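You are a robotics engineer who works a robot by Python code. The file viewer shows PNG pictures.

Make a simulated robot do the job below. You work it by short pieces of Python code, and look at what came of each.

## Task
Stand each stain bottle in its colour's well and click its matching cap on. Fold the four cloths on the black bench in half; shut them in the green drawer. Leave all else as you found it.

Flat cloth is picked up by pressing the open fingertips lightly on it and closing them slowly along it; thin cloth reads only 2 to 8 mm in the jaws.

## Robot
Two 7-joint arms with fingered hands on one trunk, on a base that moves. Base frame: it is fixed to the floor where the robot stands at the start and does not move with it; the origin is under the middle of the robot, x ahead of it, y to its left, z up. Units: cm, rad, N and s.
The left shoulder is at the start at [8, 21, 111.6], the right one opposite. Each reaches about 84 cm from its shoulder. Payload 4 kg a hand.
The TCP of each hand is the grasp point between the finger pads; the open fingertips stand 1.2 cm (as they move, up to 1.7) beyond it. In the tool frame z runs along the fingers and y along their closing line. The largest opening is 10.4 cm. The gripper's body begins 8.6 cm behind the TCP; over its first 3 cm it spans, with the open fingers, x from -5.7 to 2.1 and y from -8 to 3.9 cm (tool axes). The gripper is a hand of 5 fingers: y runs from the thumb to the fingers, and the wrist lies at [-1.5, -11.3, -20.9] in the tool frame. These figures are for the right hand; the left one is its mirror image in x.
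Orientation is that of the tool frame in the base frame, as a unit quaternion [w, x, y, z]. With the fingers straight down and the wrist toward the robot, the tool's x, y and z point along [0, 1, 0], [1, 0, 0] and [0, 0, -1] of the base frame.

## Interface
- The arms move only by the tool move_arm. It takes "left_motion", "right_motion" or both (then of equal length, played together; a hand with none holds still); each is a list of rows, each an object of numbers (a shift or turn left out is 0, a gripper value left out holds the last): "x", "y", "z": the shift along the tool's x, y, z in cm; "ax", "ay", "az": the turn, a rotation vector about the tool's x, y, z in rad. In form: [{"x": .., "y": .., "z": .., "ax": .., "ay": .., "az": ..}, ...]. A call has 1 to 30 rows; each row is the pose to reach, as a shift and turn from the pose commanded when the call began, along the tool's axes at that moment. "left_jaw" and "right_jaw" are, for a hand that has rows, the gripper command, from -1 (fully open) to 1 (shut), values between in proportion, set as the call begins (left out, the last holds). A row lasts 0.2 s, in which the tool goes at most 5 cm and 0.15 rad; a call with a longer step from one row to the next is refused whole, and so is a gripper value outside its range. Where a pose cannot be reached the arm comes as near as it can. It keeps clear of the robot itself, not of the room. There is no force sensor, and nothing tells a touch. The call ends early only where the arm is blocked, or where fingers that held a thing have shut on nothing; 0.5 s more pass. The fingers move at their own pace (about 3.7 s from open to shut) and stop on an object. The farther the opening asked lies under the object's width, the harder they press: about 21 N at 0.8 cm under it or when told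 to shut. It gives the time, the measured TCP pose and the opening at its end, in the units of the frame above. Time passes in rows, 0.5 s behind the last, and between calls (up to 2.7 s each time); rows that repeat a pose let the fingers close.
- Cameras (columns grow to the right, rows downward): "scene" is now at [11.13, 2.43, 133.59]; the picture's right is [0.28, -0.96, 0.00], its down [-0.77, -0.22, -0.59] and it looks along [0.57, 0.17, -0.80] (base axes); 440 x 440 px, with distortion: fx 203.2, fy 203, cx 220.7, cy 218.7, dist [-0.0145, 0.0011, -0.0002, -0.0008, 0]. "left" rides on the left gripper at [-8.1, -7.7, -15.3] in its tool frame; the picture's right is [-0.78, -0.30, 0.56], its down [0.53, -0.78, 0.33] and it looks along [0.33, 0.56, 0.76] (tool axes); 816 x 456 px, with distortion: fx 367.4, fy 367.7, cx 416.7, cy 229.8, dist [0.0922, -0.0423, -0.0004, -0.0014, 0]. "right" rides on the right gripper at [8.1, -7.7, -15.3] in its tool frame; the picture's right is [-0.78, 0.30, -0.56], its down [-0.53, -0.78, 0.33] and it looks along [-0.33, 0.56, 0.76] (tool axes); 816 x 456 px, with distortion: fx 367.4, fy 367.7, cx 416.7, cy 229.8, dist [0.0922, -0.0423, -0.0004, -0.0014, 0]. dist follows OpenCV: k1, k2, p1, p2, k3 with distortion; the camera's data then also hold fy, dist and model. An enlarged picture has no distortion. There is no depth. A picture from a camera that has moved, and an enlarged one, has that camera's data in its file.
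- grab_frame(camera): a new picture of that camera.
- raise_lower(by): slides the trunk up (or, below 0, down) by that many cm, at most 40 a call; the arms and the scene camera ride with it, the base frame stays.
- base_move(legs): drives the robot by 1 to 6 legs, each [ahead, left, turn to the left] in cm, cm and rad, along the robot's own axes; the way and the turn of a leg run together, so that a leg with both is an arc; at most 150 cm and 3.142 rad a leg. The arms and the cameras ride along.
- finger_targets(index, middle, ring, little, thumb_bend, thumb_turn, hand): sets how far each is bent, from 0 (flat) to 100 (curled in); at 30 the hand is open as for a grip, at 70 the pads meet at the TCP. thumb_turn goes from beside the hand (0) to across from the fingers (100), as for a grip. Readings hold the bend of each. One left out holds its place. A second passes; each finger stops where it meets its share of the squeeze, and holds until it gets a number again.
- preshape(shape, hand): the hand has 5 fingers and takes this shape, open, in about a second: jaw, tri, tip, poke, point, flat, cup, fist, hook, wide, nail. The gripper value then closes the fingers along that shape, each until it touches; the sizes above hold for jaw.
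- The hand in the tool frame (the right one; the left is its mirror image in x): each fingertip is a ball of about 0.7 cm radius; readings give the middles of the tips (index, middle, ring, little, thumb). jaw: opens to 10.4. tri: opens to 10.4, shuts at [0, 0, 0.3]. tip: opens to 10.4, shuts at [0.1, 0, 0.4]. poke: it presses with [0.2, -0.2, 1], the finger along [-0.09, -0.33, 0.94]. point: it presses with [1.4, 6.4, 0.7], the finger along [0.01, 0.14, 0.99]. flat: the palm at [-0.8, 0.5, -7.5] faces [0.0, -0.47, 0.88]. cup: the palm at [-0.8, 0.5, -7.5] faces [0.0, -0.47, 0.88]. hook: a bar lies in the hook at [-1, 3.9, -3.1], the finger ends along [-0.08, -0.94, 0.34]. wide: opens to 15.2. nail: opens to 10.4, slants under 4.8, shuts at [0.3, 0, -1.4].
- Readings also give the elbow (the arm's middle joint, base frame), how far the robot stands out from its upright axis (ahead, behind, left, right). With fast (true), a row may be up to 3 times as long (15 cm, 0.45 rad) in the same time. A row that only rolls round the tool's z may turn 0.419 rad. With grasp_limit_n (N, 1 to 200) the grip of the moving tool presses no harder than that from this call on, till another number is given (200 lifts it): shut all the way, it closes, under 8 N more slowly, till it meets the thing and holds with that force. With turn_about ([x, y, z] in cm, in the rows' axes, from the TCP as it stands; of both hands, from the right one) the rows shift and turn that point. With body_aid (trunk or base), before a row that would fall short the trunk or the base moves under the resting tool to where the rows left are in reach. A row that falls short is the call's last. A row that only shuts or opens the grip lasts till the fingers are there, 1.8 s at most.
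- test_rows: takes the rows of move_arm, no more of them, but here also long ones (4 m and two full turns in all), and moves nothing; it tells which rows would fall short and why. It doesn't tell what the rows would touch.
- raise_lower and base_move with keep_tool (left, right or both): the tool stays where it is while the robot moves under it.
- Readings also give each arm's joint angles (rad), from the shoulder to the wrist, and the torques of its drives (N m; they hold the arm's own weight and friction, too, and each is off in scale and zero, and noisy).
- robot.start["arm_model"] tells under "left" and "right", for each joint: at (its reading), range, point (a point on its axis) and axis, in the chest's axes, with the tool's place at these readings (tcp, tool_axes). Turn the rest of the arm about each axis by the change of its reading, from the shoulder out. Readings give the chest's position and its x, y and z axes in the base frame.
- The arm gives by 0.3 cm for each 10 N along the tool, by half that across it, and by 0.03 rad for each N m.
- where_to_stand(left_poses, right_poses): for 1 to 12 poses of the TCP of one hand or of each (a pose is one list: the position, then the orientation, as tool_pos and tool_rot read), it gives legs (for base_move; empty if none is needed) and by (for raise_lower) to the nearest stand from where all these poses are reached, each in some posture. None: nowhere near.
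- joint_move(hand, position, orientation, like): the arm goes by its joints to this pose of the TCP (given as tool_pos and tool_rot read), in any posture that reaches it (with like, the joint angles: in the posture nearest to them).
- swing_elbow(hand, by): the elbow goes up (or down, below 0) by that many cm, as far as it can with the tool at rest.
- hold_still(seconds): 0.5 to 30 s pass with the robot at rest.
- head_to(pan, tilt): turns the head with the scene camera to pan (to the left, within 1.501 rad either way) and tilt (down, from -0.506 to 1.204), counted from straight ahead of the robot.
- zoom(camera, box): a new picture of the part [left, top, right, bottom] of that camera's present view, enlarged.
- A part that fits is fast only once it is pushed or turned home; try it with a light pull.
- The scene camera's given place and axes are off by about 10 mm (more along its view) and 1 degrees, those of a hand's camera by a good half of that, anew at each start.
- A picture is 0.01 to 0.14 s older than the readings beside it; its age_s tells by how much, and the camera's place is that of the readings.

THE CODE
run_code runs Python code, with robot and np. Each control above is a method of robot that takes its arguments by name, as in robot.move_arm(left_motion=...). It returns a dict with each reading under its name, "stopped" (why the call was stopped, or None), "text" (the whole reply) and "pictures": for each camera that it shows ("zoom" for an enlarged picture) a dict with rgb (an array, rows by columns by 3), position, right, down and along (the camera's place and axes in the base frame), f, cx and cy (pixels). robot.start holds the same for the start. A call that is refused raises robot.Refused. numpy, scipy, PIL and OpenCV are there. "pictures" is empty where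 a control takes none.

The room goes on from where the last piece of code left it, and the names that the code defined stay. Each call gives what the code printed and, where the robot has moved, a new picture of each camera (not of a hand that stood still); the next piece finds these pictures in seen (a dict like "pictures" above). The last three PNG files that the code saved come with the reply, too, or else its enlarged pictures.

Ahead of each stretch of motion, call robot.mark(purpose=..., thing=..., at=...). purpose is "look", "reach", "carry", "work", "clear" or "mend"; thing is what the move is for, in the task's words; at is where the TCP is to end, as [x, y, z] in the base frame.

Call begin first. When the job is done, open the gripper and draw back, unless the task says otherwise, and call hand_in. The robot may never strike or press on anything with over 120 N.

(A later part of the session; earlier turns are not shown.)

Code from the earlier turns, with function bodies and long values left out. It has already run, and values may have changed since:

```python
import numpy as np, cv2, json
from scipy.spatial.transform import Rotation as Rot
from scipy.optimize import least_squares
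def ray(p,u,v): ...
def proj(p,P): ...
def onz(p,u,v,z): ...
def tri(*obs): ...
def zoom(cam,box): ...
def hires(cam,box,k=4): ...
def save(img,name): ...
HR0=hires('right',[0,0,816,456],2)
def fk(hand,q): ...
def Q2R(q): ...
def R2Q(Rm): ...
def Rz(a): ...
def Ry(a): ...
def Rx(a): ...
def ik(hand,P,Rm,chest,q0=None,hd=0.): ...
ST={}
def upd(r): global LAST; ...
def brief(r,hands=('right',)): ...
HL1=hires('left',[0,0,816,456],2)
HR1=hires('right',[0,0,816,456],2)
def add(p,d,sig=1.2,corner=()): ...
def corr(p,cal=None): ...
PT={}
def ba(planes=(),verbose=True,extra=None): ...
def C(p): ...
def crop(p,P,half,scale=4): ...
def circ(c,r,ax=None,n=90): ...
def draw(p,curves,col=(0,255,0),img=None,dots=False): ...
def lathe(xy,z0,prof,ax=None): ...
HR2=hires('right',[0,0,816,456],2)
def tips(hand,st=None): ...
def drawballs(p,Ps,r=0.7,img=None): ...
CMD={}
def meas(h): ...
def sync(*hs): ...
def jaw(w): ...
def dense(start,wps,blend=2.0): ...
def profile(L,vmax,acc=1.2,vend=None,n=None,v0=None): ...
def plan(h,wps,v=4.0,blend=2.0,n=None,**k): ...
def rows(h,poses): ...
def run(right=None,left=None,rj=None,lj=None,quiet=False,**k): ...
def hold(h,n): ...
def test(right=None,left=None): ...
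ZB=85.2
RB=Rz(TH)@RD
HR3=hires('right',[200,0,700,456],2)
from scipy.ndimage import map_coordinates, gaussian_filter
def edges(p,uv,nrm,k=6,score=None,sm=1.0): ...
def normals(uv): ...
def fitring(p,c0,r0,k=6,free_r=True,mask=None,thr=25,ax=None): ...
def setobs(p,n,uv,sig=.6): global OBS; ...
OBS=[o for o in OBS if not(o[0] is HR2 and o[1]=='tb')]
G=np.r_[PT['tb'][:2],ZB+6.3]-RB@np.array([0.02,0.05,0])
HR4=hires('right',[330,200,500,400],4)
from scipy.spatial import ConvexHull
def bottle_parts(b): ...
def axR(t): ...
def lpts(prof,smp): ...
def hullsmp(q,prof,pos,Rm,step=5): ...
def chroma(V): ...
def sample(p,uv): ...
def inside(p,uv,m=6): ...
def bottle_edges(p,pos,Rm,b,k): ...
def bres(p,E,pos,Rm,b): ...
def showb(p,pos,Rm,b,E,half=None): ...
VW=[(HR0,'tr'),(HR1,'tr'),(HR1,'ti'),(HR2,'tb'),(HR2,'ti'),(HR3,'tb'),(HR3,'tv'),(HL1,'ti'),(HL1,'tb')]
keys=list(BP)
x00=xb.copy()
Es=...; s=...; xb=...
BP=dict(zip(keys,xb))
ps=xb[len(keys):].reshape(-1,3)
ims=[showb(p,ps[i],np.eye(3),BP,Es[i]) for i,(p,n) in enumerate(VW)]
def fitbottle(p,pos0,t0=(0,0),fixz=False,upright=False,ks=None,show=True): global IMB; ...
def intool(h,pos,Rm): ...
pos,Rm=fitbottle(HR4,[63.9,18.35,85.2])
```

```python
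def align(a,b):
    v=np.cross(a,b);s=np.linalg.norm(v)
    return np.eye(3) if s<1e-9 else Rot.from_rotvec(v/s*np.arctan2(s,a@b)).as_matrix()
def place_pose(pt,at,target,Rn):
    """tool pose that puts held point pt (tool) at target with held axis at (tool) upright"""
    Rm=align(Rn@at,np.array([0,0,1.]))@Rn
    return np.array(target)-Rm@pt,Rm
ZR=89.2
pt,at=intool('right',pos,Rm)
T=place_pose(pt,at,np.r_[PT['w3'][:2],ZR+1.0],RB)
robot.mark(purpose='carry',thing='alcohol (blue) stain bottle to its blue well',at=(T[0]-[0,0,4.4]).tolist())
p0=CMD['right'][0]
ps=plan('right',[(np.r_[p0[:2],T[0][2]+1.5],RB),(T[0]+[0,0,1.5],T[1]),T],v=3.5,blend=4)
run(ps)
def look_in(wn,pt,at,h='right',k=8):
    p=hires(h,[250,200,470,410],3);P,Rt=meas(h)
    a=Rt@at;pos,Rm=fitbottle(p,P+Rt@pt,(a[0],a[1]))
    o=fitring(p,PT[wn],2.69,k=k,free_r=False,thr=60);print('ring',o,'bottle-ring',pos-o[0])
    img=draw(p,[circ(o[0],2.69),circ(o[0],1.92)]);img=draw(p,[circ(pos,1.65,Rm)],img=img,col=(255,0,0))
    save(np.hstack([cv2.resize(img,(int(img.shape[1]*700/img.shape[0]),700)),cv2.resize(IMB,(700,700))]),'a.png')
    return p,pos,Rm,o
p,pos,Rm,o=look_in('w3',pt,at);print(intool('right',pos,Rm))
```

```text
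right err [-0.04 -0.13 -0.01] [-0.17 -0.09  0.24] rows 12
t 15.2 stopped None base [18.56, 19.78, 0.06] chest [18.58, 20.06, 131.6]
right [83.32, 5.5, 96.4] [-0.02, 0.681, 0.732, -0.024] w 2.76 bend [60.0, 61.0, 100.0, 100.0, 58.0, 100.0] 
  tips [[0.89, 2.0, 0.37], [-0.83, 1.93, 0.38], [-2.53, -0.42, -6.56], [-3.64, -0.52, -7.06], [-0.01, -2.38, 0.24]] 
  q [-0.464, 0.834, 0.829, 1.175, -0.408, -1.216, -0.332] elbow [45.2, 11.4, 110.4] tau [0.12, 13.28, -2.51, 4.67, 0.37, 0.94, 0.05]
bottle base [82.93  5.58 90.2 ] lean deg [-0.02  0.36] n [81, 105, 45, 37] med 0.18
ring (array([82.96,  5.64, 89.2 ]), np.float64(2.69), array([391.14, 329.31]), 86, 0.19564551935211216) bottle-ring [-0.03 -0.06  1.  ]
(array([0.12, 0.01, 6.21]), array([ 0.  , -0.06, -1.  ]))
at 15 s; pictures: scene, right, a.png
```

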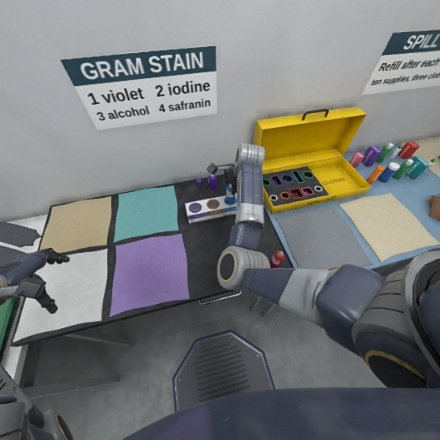

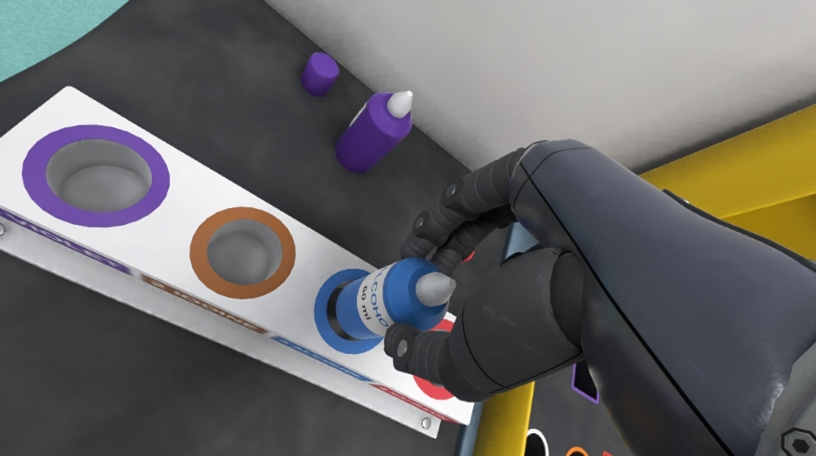

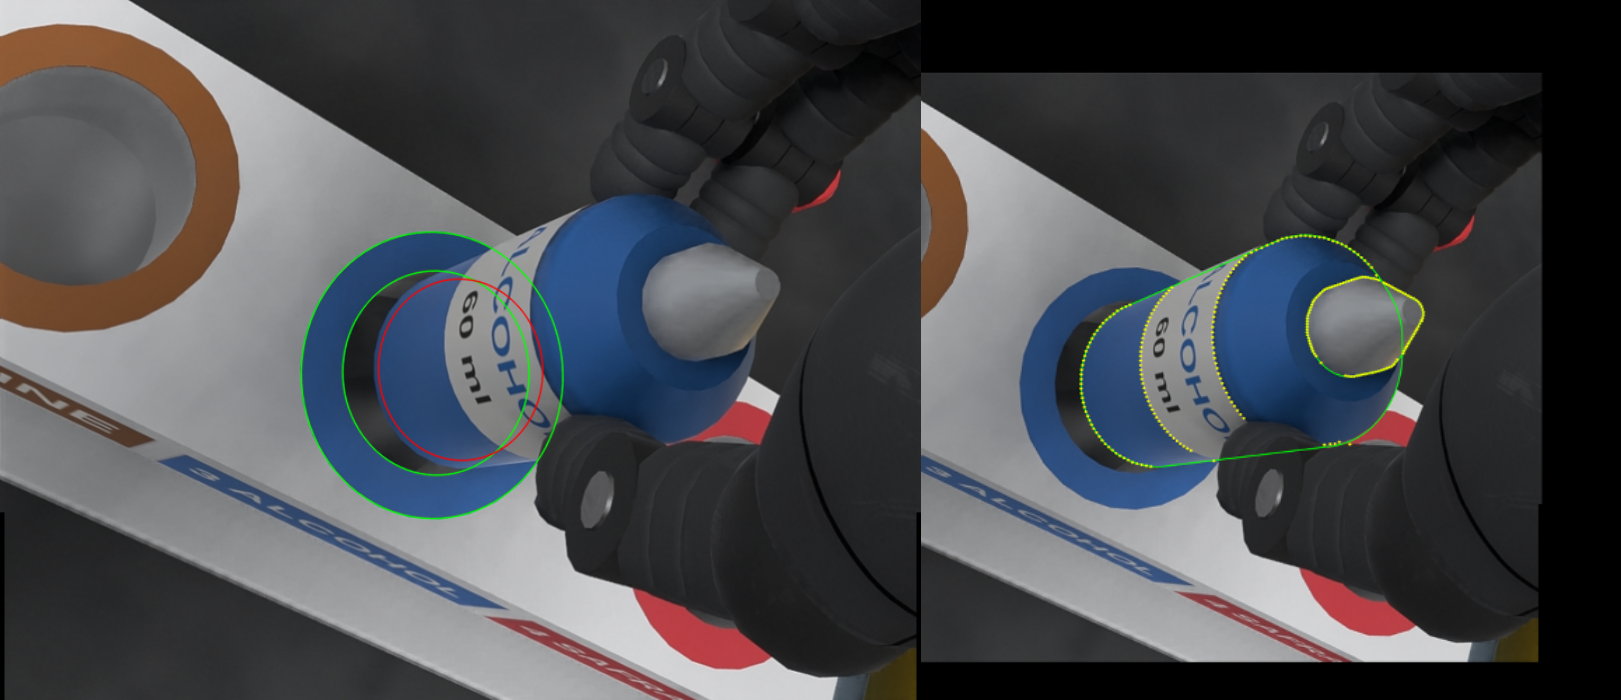

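```python
HR5=hires('right',[0,30,460,456],2)
for w in '12':
    o=fitring(HR5,PT['w'+w],2.69,k=6,thr=60);print(o);setobs(HR5,'w'+w,o[2]);
c=[fitring(HR5,PT['w'+w],2.69,k=6,thr=60)[0] for w in '12']
img=HR5['rgb'].copy()
for d,col in((2.6,(255,0,0)),(3.0,(0,255,0)),(3.4,(0,255,255))):
    img=draw(HR5,[circ(x-[0,0,d],1.92,n=30) for x in c],img=img,col=col,dots=True)
save(cv2.resize(img[150:580,0:620],None,fx=2.4,fy=2.4,interpolation=cv2.INTER_CUBIC),'a.png')
```

```text
(array([81.94, 20.41, 89.18]), np.float64(2.6944956924245425), array([210.02, 289.29]), 120, 0.17113384069783039)
(array([82.45, 13.02, 89.2 ]), np.float64(2.6906420422350323), array([482.44, 438.45]), 120, 0.13374265059162438)
at 15 s; pictures: a.png
```

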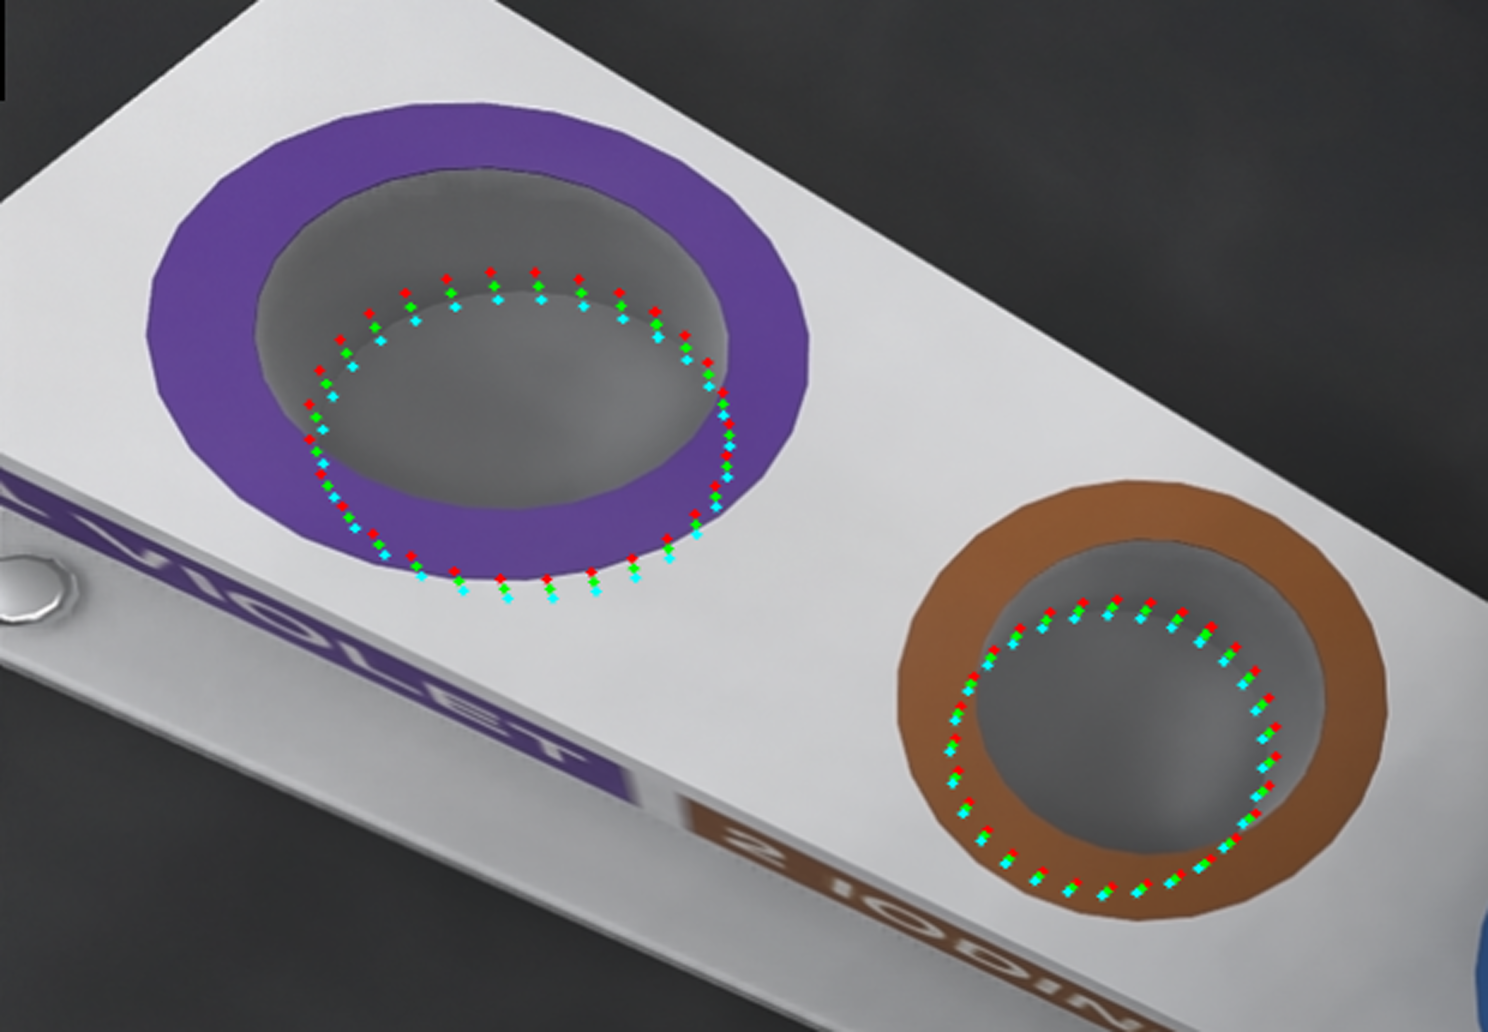

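```python
ZW=86.0
def lower_in(pos,o,extra=0.05):
    p0,R0=CMD['right'];d=o[0]-pos;d[2]=0
    ps=plan('right',[p0+d+[0,0,-.5],p0+d+[0,0,ZW-extra-pos[2]]],v=.8,blend=.3,v0=.4,vend=.3)
    return run(ps)
pt,at=intool('right',pos,Rm)
lower_in(pos,o)
p,pos,Rm,o=look_in('w3',pt,at);print(intool('right',pos,Rm))
```

```text
right err [-0.06 -0.09  0.05] [-0.1  -0.01  0.24] rows 15
t 18.5 stopped None base [18.56, 19.79, 0.06] chest [18.59, 20.08, 131.59]
right [82.82, 12.98, 92.21] [-0.021, 0.681, 0.732, -0.024] w 2.83 bend [60.0, 61.0, 100.0, 100.0, 57.0, 100.0] 
  tips [[0.79, 1.93, 0.35], [-0.83, 1.93, 0.38], [-2.53, -0.42, -6.56], [-3.64, -0.52, -7.06], [0.09, -2.44, 0.2]] 
  q [-0.59, 0.798, 0.817, 1.059, -0.482, -1.073, -0.129] elbow [43.0, 13.0, 109.7] tau [0.18, 12.85, -2.39, 4.91, 0.2, 0.93, 0.06]
bottle base [82.39 13.11 86.01] lean deg [ 0.46 -0.26] n [33, 86, 0, 36] med 0.21
ring (array([82.97,  5.62, 89.2 ]), np.float64(2.69), array([773.39, 472.58]), 16, 0.20296962136215801) bottle-ring [-0.57  7.49 -3.19]
(array([ 0.17, -0.02,  6.21]), array([-0.01, -0.06, -1.  ]))
at 19 s; pictures: scene, right, a.png
```

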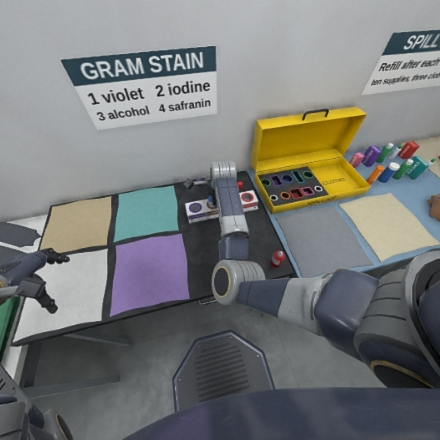

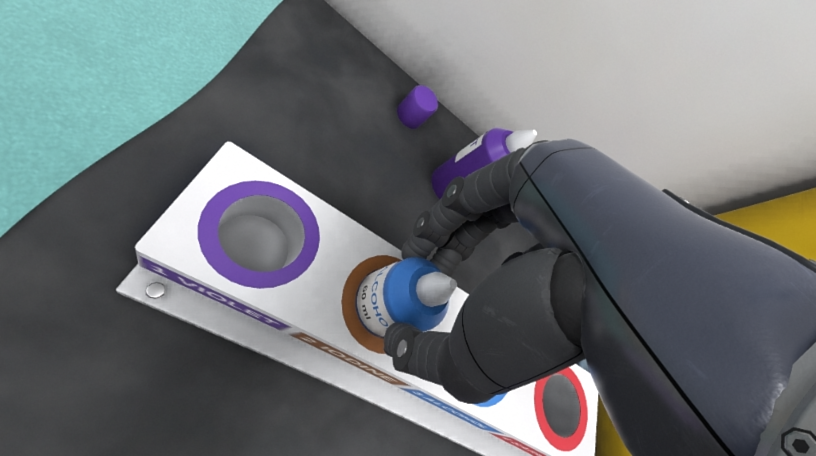

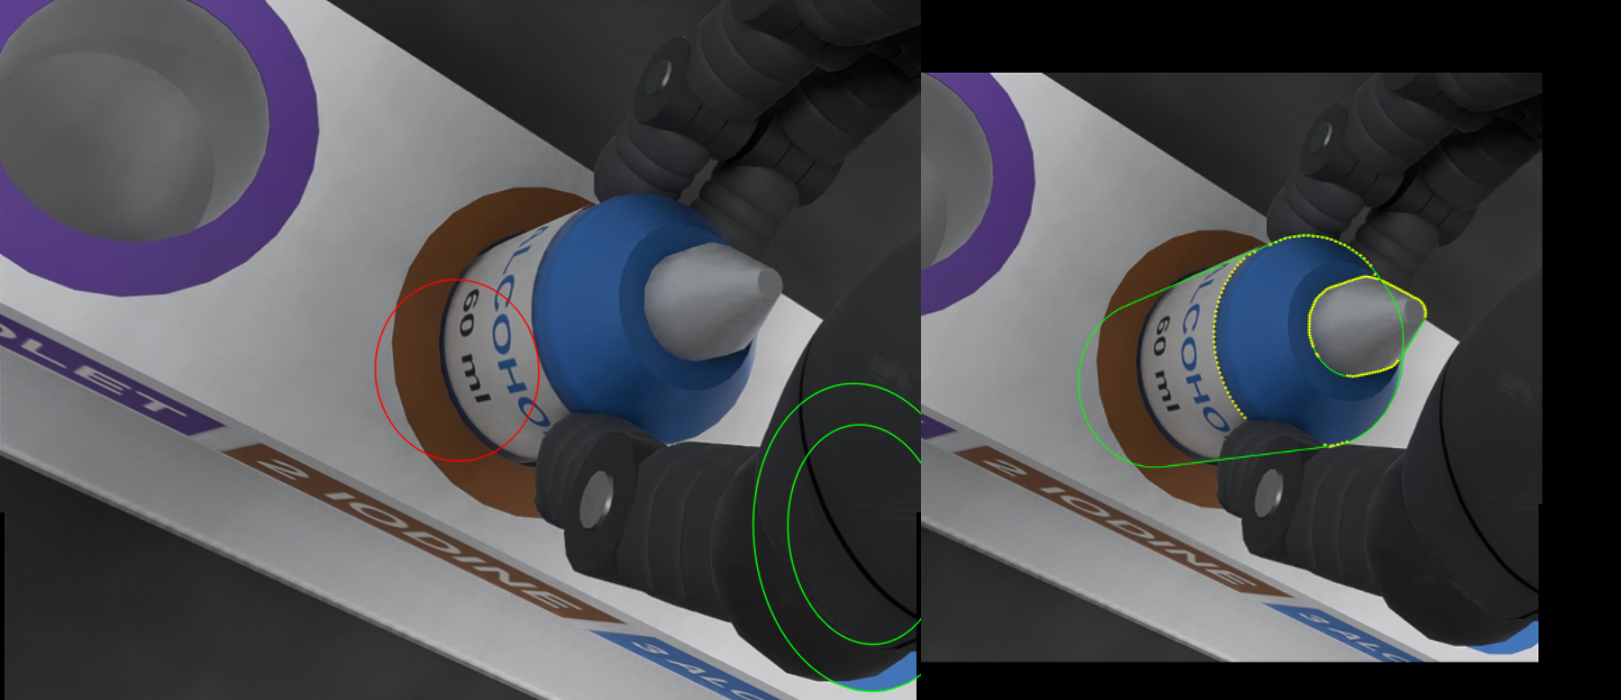

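```python
robot.mark(purpose='mend',thing='alcohol (blue) stain bottle, from the wrong well to its blue well',at=[83.35,5.6,92.2])
p0,R0=CMD['right']
d=np.r_[np.array([82.96,5.64])-pos[:2],0]
ps=plan('right',[p0+[0,0,5.2],p0+d+[0,0,5.2],p0+d+[0,0,3.9]],v=2.0,blend=1.4,vend=.4)
CM=CMD['right'];CMD['right']=ps[-1];ps+=plan('right',[p0+d],v=.9,v0=.4,vend=.3);CMD['right']=CM
run(ps)
pt,at=intool('right',pos,Rm) if False else (np.array([.17,-.02,6.21]),np.array([-.01,-.06,-1]))
p,pos,Rm,o=look_in('w3',pt,at);print(intool('right',pos,Rm))
```

```text
right err [-0.09 -0.13  0.06] [-0.09 -0.17  0.24] rows 13
t 21.4 stopped None base [18.56, 19.79, 0.06] chest [18.59, 20.06, 131.66]
right [83.35, 5.47, 92.22] [-0.02, 0.681, 0.732, -0.023] w 2.81 bend [60.0, 60.0, 100.0, 100.0, 57.0, 100.0] 
  tips [[0.79, 1.93, 0.35], [-0.83, 1.93, 0.38], [-2.53, -0.42, -6.56], [-3.64, -0.52, -7.06], [0.01, -2.38, 0.35]] 
  q [-0.454, 0.784, 0.846, 1.096, -0.382, -1.101, -0.326] elbow [44.4, 10.7, 109.51] tau [0.35, 12.8, -2.28, 4.94, 0.25, 0.75, 0.04]
bottle base [82.92  5.61 86.05] lean deg [ 0.47 -0.43] n [32, 86, 32, 35] med 0.21
ring (array([82.96,  5.64, 89.2 ]), np.float64(2.69), array([480.61, 305.65]), 60, 0.2073532407702658) bottle-ring [-0.04 -0.02 -3.15]
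(array([ 0.19, -0.04,  6.18]), array([-0.01, -0.05, -1.  ]))
at 21 s; pictures: scene, right, a.png
```

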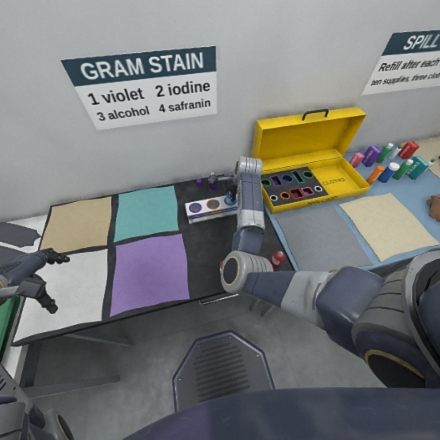

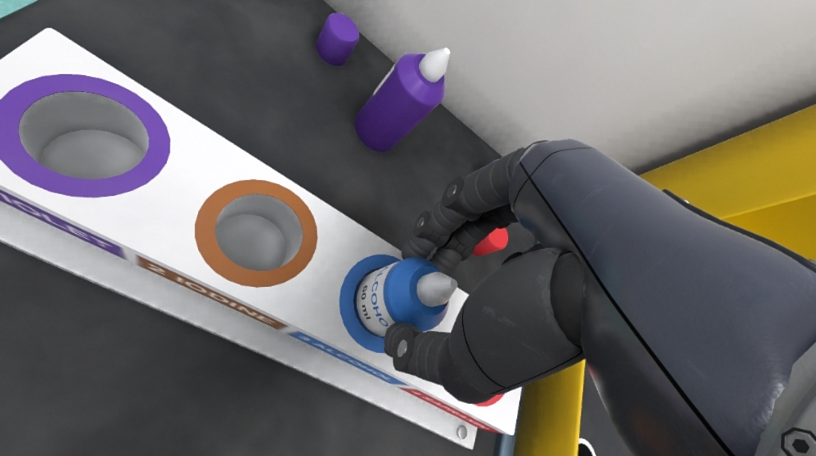

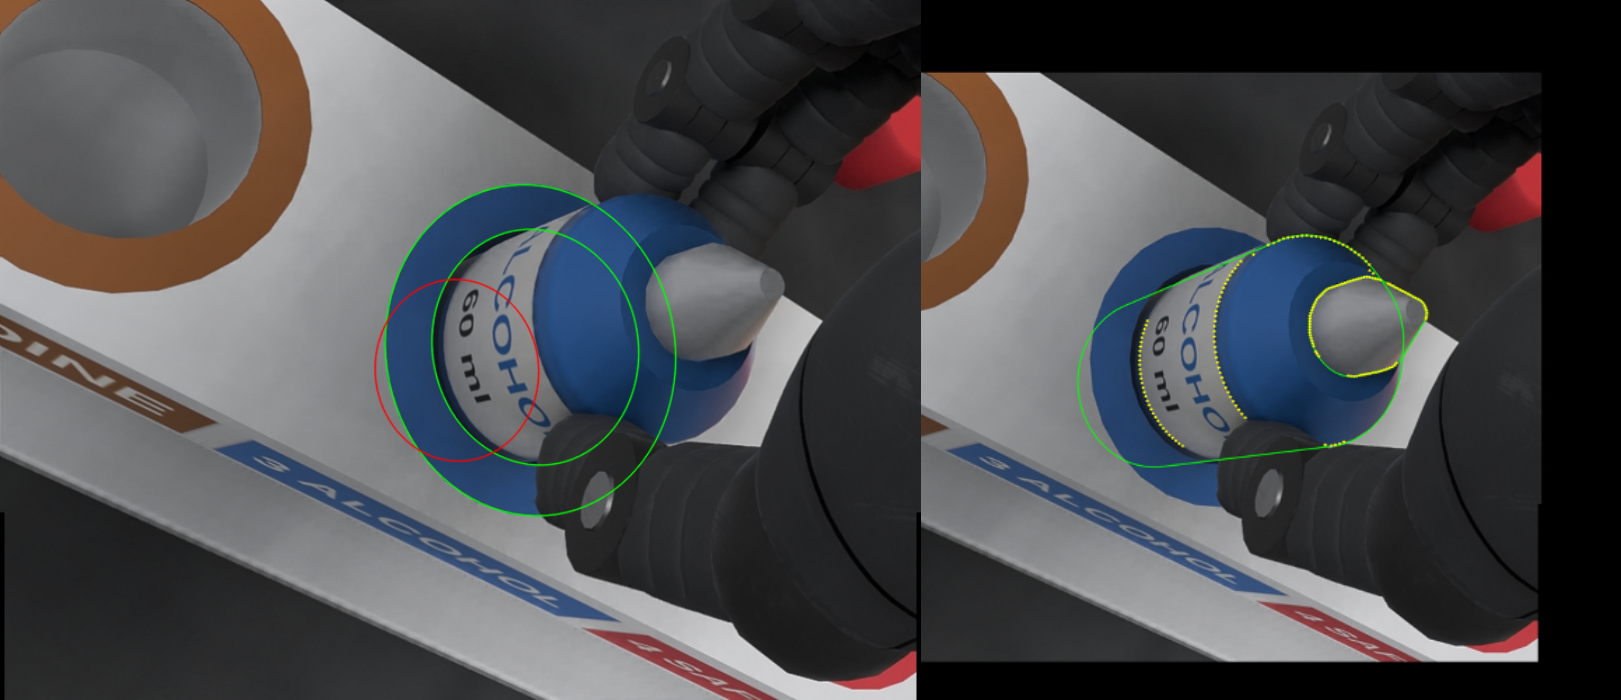

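```python
def seq(h,*segs):
    """chain of plans; each seg = (waypoints, kwargs) or an int of resting rows"""
    c0=CMD[h];ps=[]
    for s in segs:
        ps+= [CMD[h]]*s if isinstance(s,int) else plan(h,s[0],**s[1])
        CMD[h]=ps[-1]
    CMD[h]=c0;return ps
BOFF=np.array([0.08,-0.25,0])
def bottle_grasp(xy,Rg=None):
    Rg=RB if Rg is None else Rg
    return np.r_[xy[:2],ZB+6.1]-Rg@BOFF,Rg
def let_go(what,w=6.0,n=4,up=6.5):
    p0,R0=CMD['right'];robot.mark(purpose='clear',thing=what,at=(p0+[0,0,up]).tolist())
    return run(seq('right',n,([p0+[0,0,up]],dict(v=3,vend=1.5))),rj=jaw(w),quiet=True)
let_go('alcohol (blue) stain bottle')
G,Rg=bottle_grasp([54.63,13.40])
robot.mark(purpose='reach',thing='iodine (brown) stain bottle',at=G.tolist())
run(plan('right',[(np.r_[G[:2],100],Rg),(G,Rg)],v=4,blend=3.5,v0=1.5))
p=hires('right',[250,200,470,410],3);pos,Rm=fitbottle(p,[54.63,13.4,ZB],upright=True);print(intool('right',pos,Rm));save(IMB,'a.png')
```

```text
right err [-0.03 -0.12  0.02] [-0.17 -0.25  0.24] rows 8
right err [-0.09 -0.17  0.05] [-0.09  0.24 -0.09] rows 13
t 27.3 stopped None base [18.56, 19.79, 0.06] chest [18.45, 20.02, 131.6]
right [54.79, 13.17, 91.35] [-0.001, 0.683, 0.73, -0.002] w 6.0 bend [47.0, 47.0, 95.0, 96.0, 47.0, 99.0] 
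  tips [[0.88, 3.63, 0.43], [-0.9, 3.69, 0.4], [-2.46, -0.71, -5.44], [-3.68, -0.78, -6.19], [-0.04, -3.76, 0.26]] 
  q [-1.424, -0.325, 0.684, 2.058, -0.253, -1.346, 0.806] elbow [25.3, -11.4, 103.7] tau [0.63, -0.4, 1.35, 5.0, -0.61, 0.66, 0.06]
bottle base [54.56 13.4  85.15] lean deg [ 0.   -0.01] n [151, 120, 44, 37] med 0.22
(array([ 0.25, -0.19,  6.2 ]), array([-0., -0., -1.]))
at 27 s; pictures: scene, right, a.png
```

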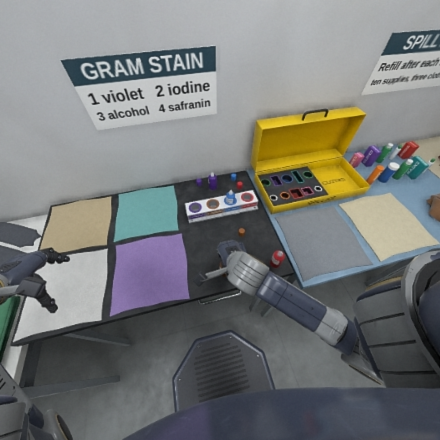

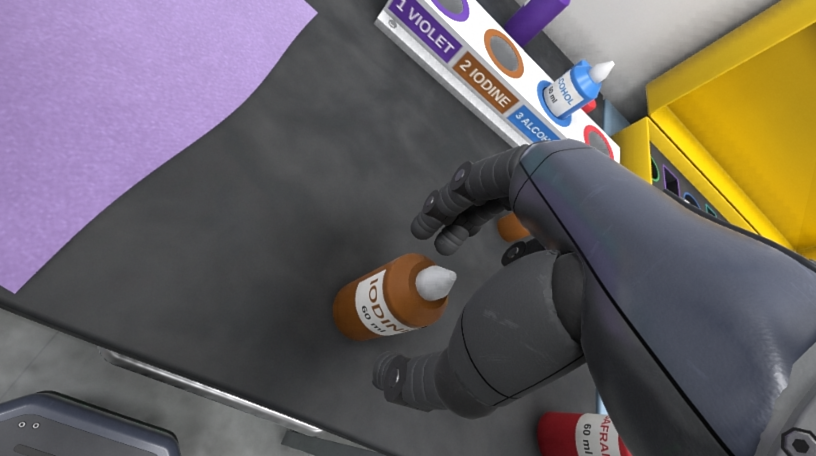

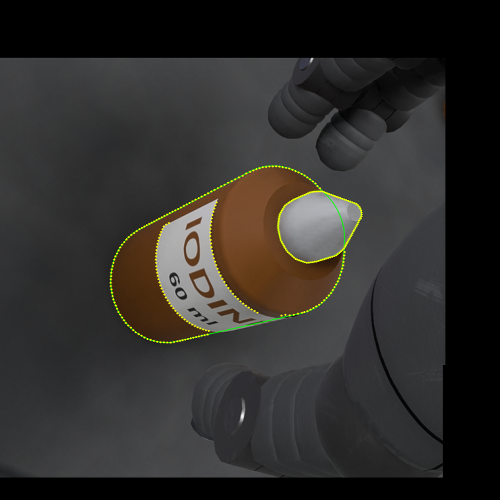

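```python
BIAS=np.array([0.06,0.12,0])
def close_on(pos,off,n=4,lim=12,dz=0):
    P,Rt=meas('right');p0,R0=CMD['right'];d=(pos-(P+Rt@off));d[2]=dz
    assert np.linalg.norm(d[:2])<.8,d
    return run([(p0+d,R0)]*n,rj=1,grasp_limit_n=lim)
def carry_bottle(wn,what,pos,zc=None,Rn=None):
    Rn=RB if Rn is None else Rn
    p=hires('right',[250,200,470,410],3);pos,Rm=fitbottle(p,pos);pt,at=intool('right',pos,Rm);print('in hand',pt,at)
    assert np.linalg.norm(pt[:2])<1.2 and ST['right_gripper_width']>2.3
    T=place_pose(pt,at,np.r_[PT[wn][:2]+[0,-.06],ZR+1.0]+BIAS,Rn)
    robot.mark(purpose='carry',thing=what,at=(T[0]-[0,0,4.2]).tolist())
    p0,R0=CMD['right'];zc=zc or T[0][2]+1.5
    run(plan('right',[(np.r_[p0[:2],zc],R0),(np.r_[T[0][:2],zc],T[1]),T],v=4,blend=4))
    return look_in(wn,pt,at)
def lower_in(pos,ring,extra=0.08):
    p0,R0=CMD['right'];d=ring-pos;d[2]=0
    assert np.linalg.norm(d)<.5,d
    return run(plan('right',[p0+d+[0,0,-.5],p0+d+[0,0,ZW-extra-pos[2]]],v=.9,blend=.3,v0=.4,vend=.3))
close_on(pos,BOFF)
p,pos,Rm,o=carry_bottle('w2','iodine (brown) stain bottle to its brown well',pos)
```

```text
right err [-0.09 -0.17  0.03] [-0.08  0.08 -0.09] rows 4
t 28.6 stopped None base [18.56, 19.79, 0.06] chest [18.46, 20.02, 131.6]
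right [54.82, 13.33, 91.33] [0.0, 0.683, 0.73, -0.001] w 2.95 bend [59.0, 60.0, 95.0, 96.0, 57.0, 100.0] 
  tips [[0.82, 2.13, 0.43], [-0.93, 2.0, 0.46], [-2.46, -0.71, -5.44], [-3.68, -0.78, -6.19], [-0.04, -2.6, 0.26]] 
  q [-1.424, -0.319, 0.682, 2.054, -0.257, -1.346, 0.806] elbow [25.3, -11.3, 103.6] tau [0.15, 0.03, 1.45, 5.13, -0.47, 0.49, -0.04]
bottle base [54.54 13.4  85.19] lean deg [-1.38  0.1 ] n [149, 120, 43, 30] med 0.23
in hand [ 0.1  -0.27  6.14] [ 0.   -0.03 -1.  ]
right err [-0.02 -0.11  0.03] [0.18 0.09 0.07] rows 12
t 31.4 stopped None base [18.56, 19.78, 0.06] chest [18.58, 20.08, 131.56]
right [82.92, 12.97, 96.36] [-0.011, 0.682, 0.731, -0.008] w 2.59 bend [60.0, 61.0, 100.0, 100.0, 58.0, 100.0] 
  tips [[0.92, 1.87, 0.4], [-0.9, 1.75, 0.41], [-2.52, -0.4, -6.58], [-3.69, -0.57, -7.04], [0.03, -2.46, 0.29]] 
  q [-0.627, 0.836, 0.843, 1.164, -0.494, -1.148, -0.169] elbow [43.1, 14.2, 110.5] tau [0.43, 13.06, -2.91, 4.45, 0.29, 0.98, 0.07]
bottle base [82.43 13.06 90.22] lean deg [0.54 0.31] n [98, 119, 31, 29] med 0.23
ring (array([82.45, 13.02, 89.2 ]), np.float64(2.69), array([389.92, 347.62]), 83, 0.18837133392074099) bottle-ring [-0.02  0.04  1.02]
at 31 s; pictures: scene, right, a.png
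```

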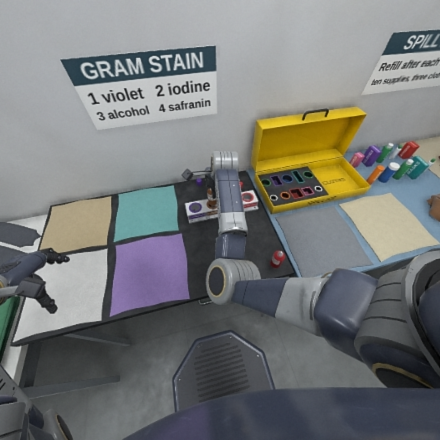

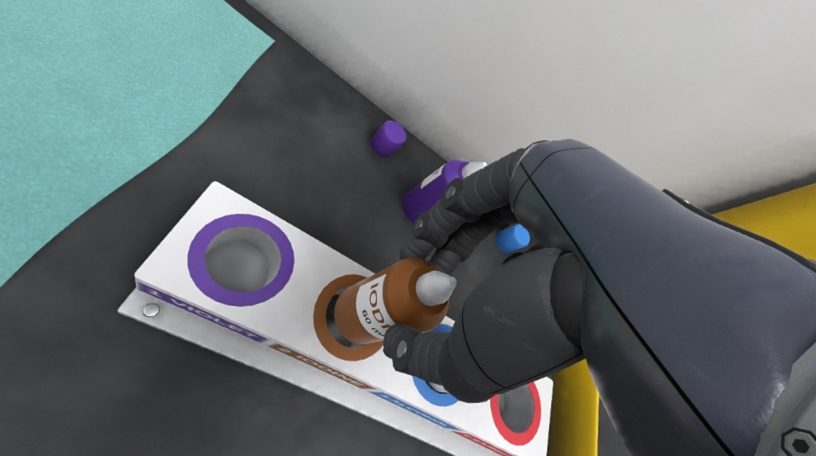

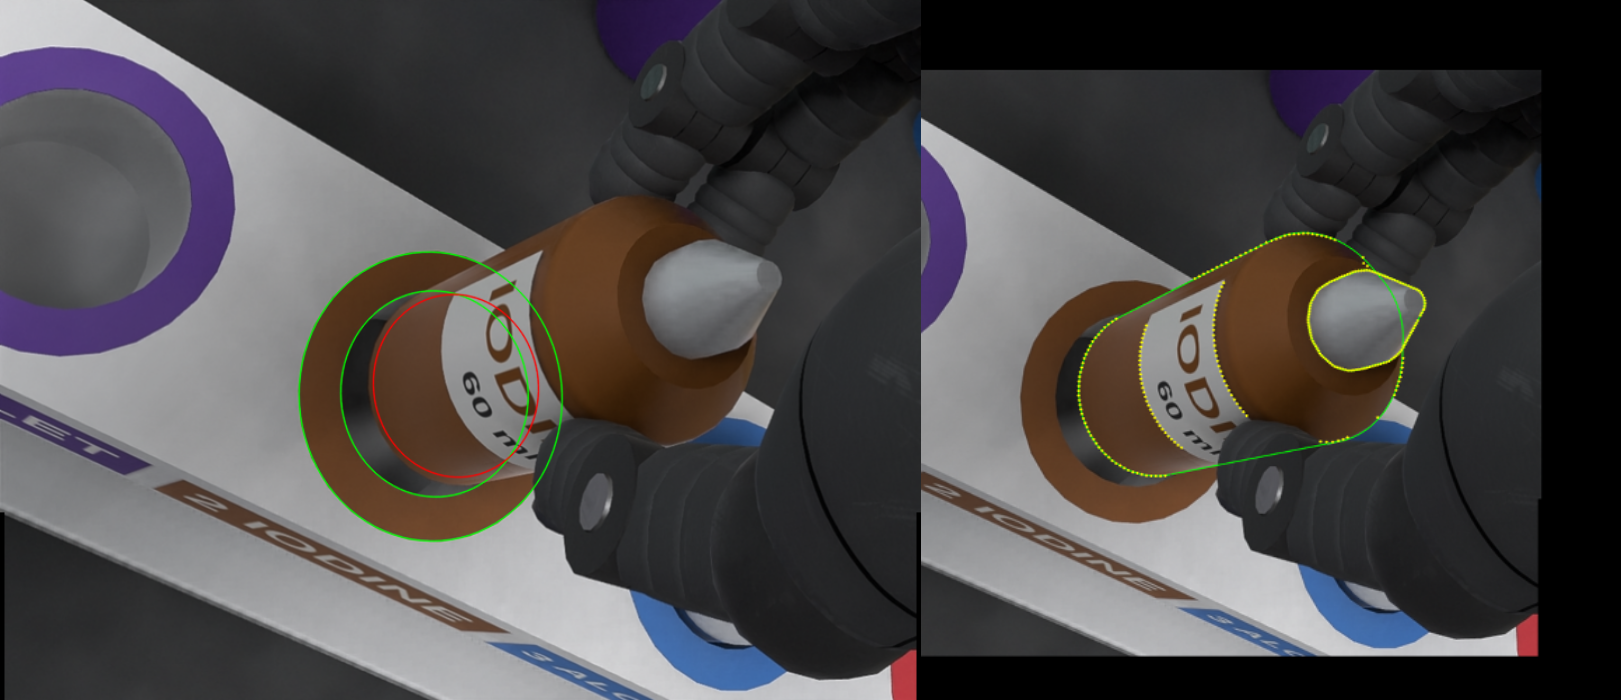

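```python
pt,at=intool('right',pos,Rm)
lower_in(pos,o[0])
p,pos,Rm,o=look_in('w2',pt,at)
assert pos[2]<ZW+.25 and np.linalg.norm((pos-o[0])[:2])<.3
let_go('iodine (brown) stain bottle')
G,Rg=bottle_grasp([54.48,-4.82]);G=G+BIAS
robot.mark(purpose='reach',thing='safranin (red) stain bottle',at=G.tolist())
run(plan('right',[(np.r_[G[:2],100],Rg),(G,Rg)],v=4,blend=3.5,v0=1.5))
p=hires('right',[250,200,470,410],3);pos,Rm=fitbottle(p,[54.48,-4.82,ZB],upright=True);print(intool('right',pos,Rm));save(IMB,'b.png')
```

```text
right err [-0.03 -0.06  0.12] [0.26 0.01 0.07] rows 6
t 33.0 stopped None base [18.56, 19.79, 0.06] chest [18.52, 20.09, 131.56]
right [82.93, 12.98, 92.15] [-0.011, 0.682, 0.731, -0.007] w 2.59 bend [60.0, 61.0, 100.0, 100.0, 57.0, 100.0] 
  tips [[0.92, 1.87, 0.4], [-0.9, 1.75, 0.41], [-2.52, -0.4, -6.58], [-3.69, -0.57, -7.04], [0.03, -2.46, 0.29]] 
  q [-0.613, 0.782, 0.848, 1.082, -0.468, -1.035, -0.145] elbow [42.4, 13.2, 109.4] tau [-0.26, 11.98, -2.18, 4.48, 0.14, 0.71, 0.03]
bottle base [82.47 13.09 85.99] lean deg [0.33 0.1 ] n [28, 104, 30, 26] med 0.27
ring (array([82.44, 13.03, 89.2 ]), np.float64(2.69), array([484.88, 318.87]), 67, 0.21845032361083858) bottle-ring [ 0.02  0.07 -3.2 ]
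right err [-0.02 -0.05  0.04] [0.18 0.09 0.07] rows 8
right err [-0.09 -0.16  0.01] [-0.24 -0.09 -0.01] rows 13
t 39.4 stopped None base [18.56, 19.79, 0.06] chest [18.42, 19.98, 131.59]
right [54.7, -4.92, 91.31] [0.002, 0.683, 0.731, -0.001] w 6.07 bend [47.0, 47.0, 95.0, 96.0, 47.0, 100.0] 
  tips [[0.85, 3.65, 0.47], [-0.94, 3.69, 0.34], [-2.53, -0.76, -5.59], [-3.74, -0.92, -6.13], [-0.05, -3.92, 0.34]] 
  q [-0.672, -0.55, 0.756, 2.121, 0.344, -1.044, 0.037] elbow [14.0, -10.8, 106.8] tau [0.32, -1.66, 2.11, 5.32, 0.01, 0.87, 0.0]
bottle base [54.42 -4.8  85.16] lean deg [-0.02 -0.04] n [134, 90, 37, 37] med 0.27
(array([ 0.16, -0.27,  6.15]), array([-0.,  0., -1.]))
at 39 s; pictures: scene, right, a.png, b.png
```

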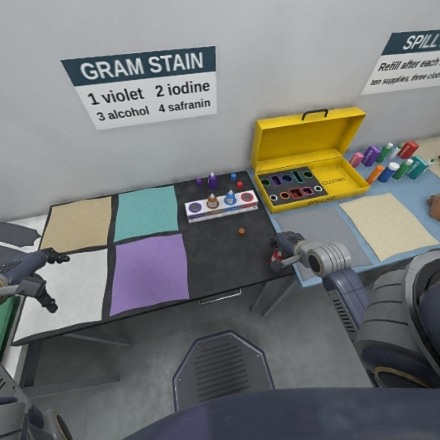

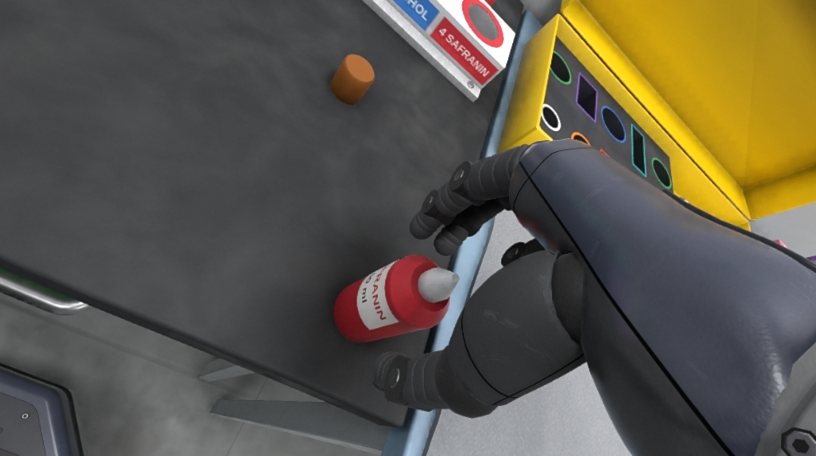

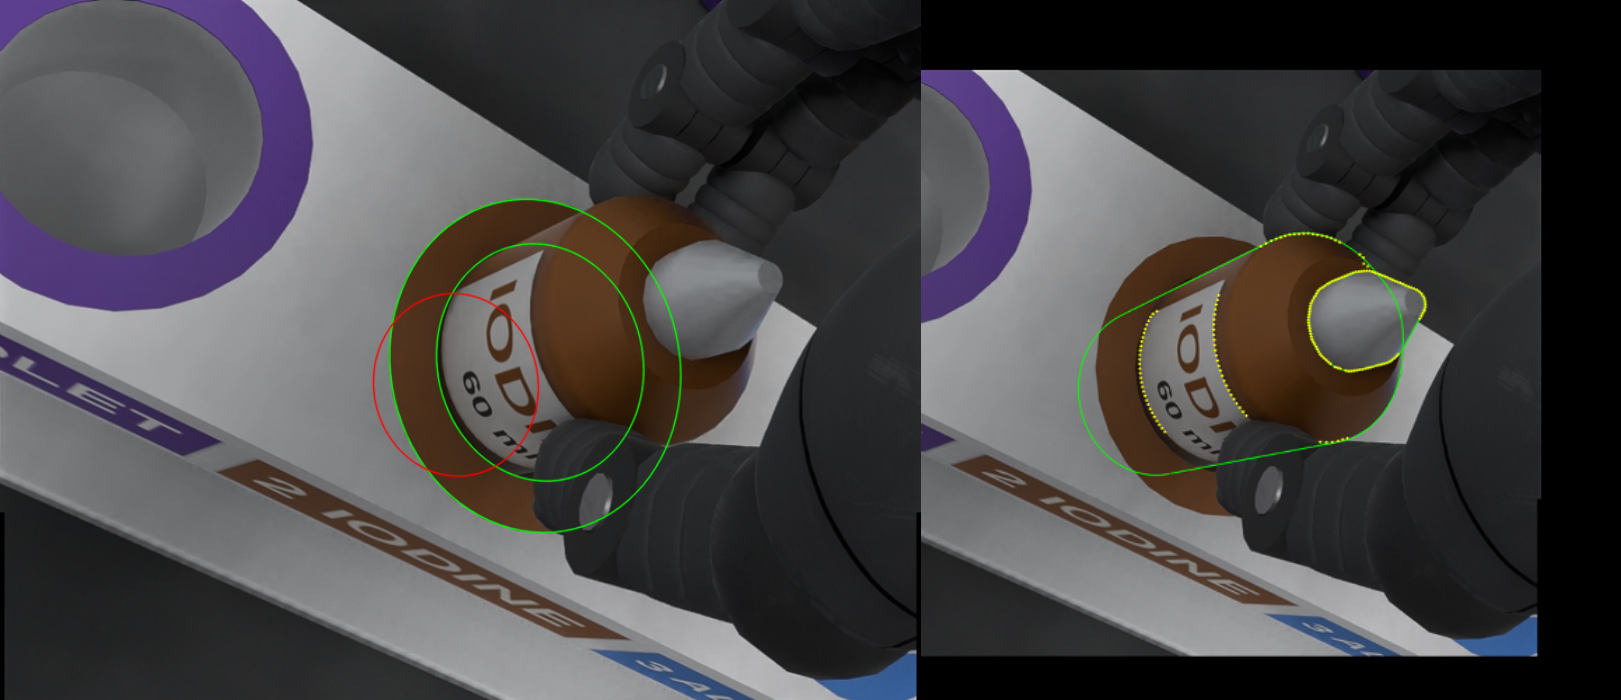

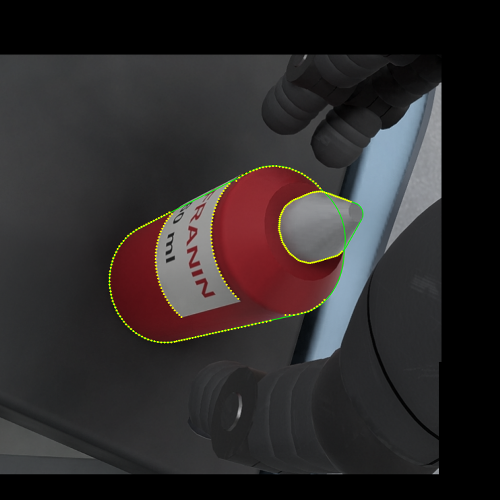

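```python
HS4=hires('scene',[160,150,290,245],6);HR6=hires('right',[300,0,560,140],3)
close_on(pos,BOFF)
p,pos,Rm,o=carry_bottle('w4','safranin (red) stain bottle to its red well',pos)
HR7=hires('right',[0,0,560,400],2)
```

```text
right err [-0.06 -0.08  0.06] [-0.24 -0.09 -0.01] rows 4
t 42.0 stopped None base [18.56, 19.79, 0.06] chest [18.42, 19.98, 131.59]
right [54.71, -4.79, 91.36] [0.002, 0.683, 0.731, -0.001] w 2.62 bend [61.0, 61.0, 100.0, 100.0, 57.0, 100.0] 
  tips [[0.93, 1.93, 0.41], [-0.95, 1.96, 0.46], [-2.49, -0.69, -6.42], [-3.61, -0.64, -6.86], [0.15, -2.48, 0.26]] 
  q [-0.672, -0.548, 0.752, 2.122, 0.339, -1.047, 0.04] elbow [14.0, -10.8, 106.8] tau [0.32, -1.46, 2.0, 5.33, -0.02, 0.92, 0.01]
bottle base [54.38 -4.73 85.21] lean deg [-1.17 -1.12] n [108, 77, 39, 36] med 0.21
in hand [ 0.11 -0.34  6.14] [-0.02 -0.02 -1.  ]
right err [ 0.04 -0.06  0.03] [ 0.19  0.01 -0.17] rows 13
t 45.2 stopped None base [18.56, 19.78, 0.06] chest [18.6, 20.04, 131.61]
right [84.07, -1.63, 96.37] [0.0, 0.684, 0.73, -0.014] w 2.47 bend [61.0, 61.0, 100.0, 100.0, 58.0, 100.0] 
  tips [[0.83, 1.76, 0.47], [-0.95, 1.96, 0.46], [-2.51, -0.55, -6.62], [-3.7, -0.53, -7.1], [-0.09, -2.58, 0.32]] 
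  q [-0.354, 0.85, 0.911, 1.18, -0.36, -1.183, -0.527] elbow [46.8, 9.6, 110.9] tau [-0.01, 13.08, -2.6, 4.68, 0.54, 0.83, 0.02]
bottle base [83.6  -1.69 90.2 ] lean deg [-0.06  0.08] n [77, 115, 38, 36] med 0.21
ring (array([83.48, -1.76, 89.2 ]), np.float64(2.69), array([386.56, 355.11]), 88, 0.205751808290075) bottle-ring [0.12 0.07 1.  ]
at 45 s; pictures: scene, right, a.png
```

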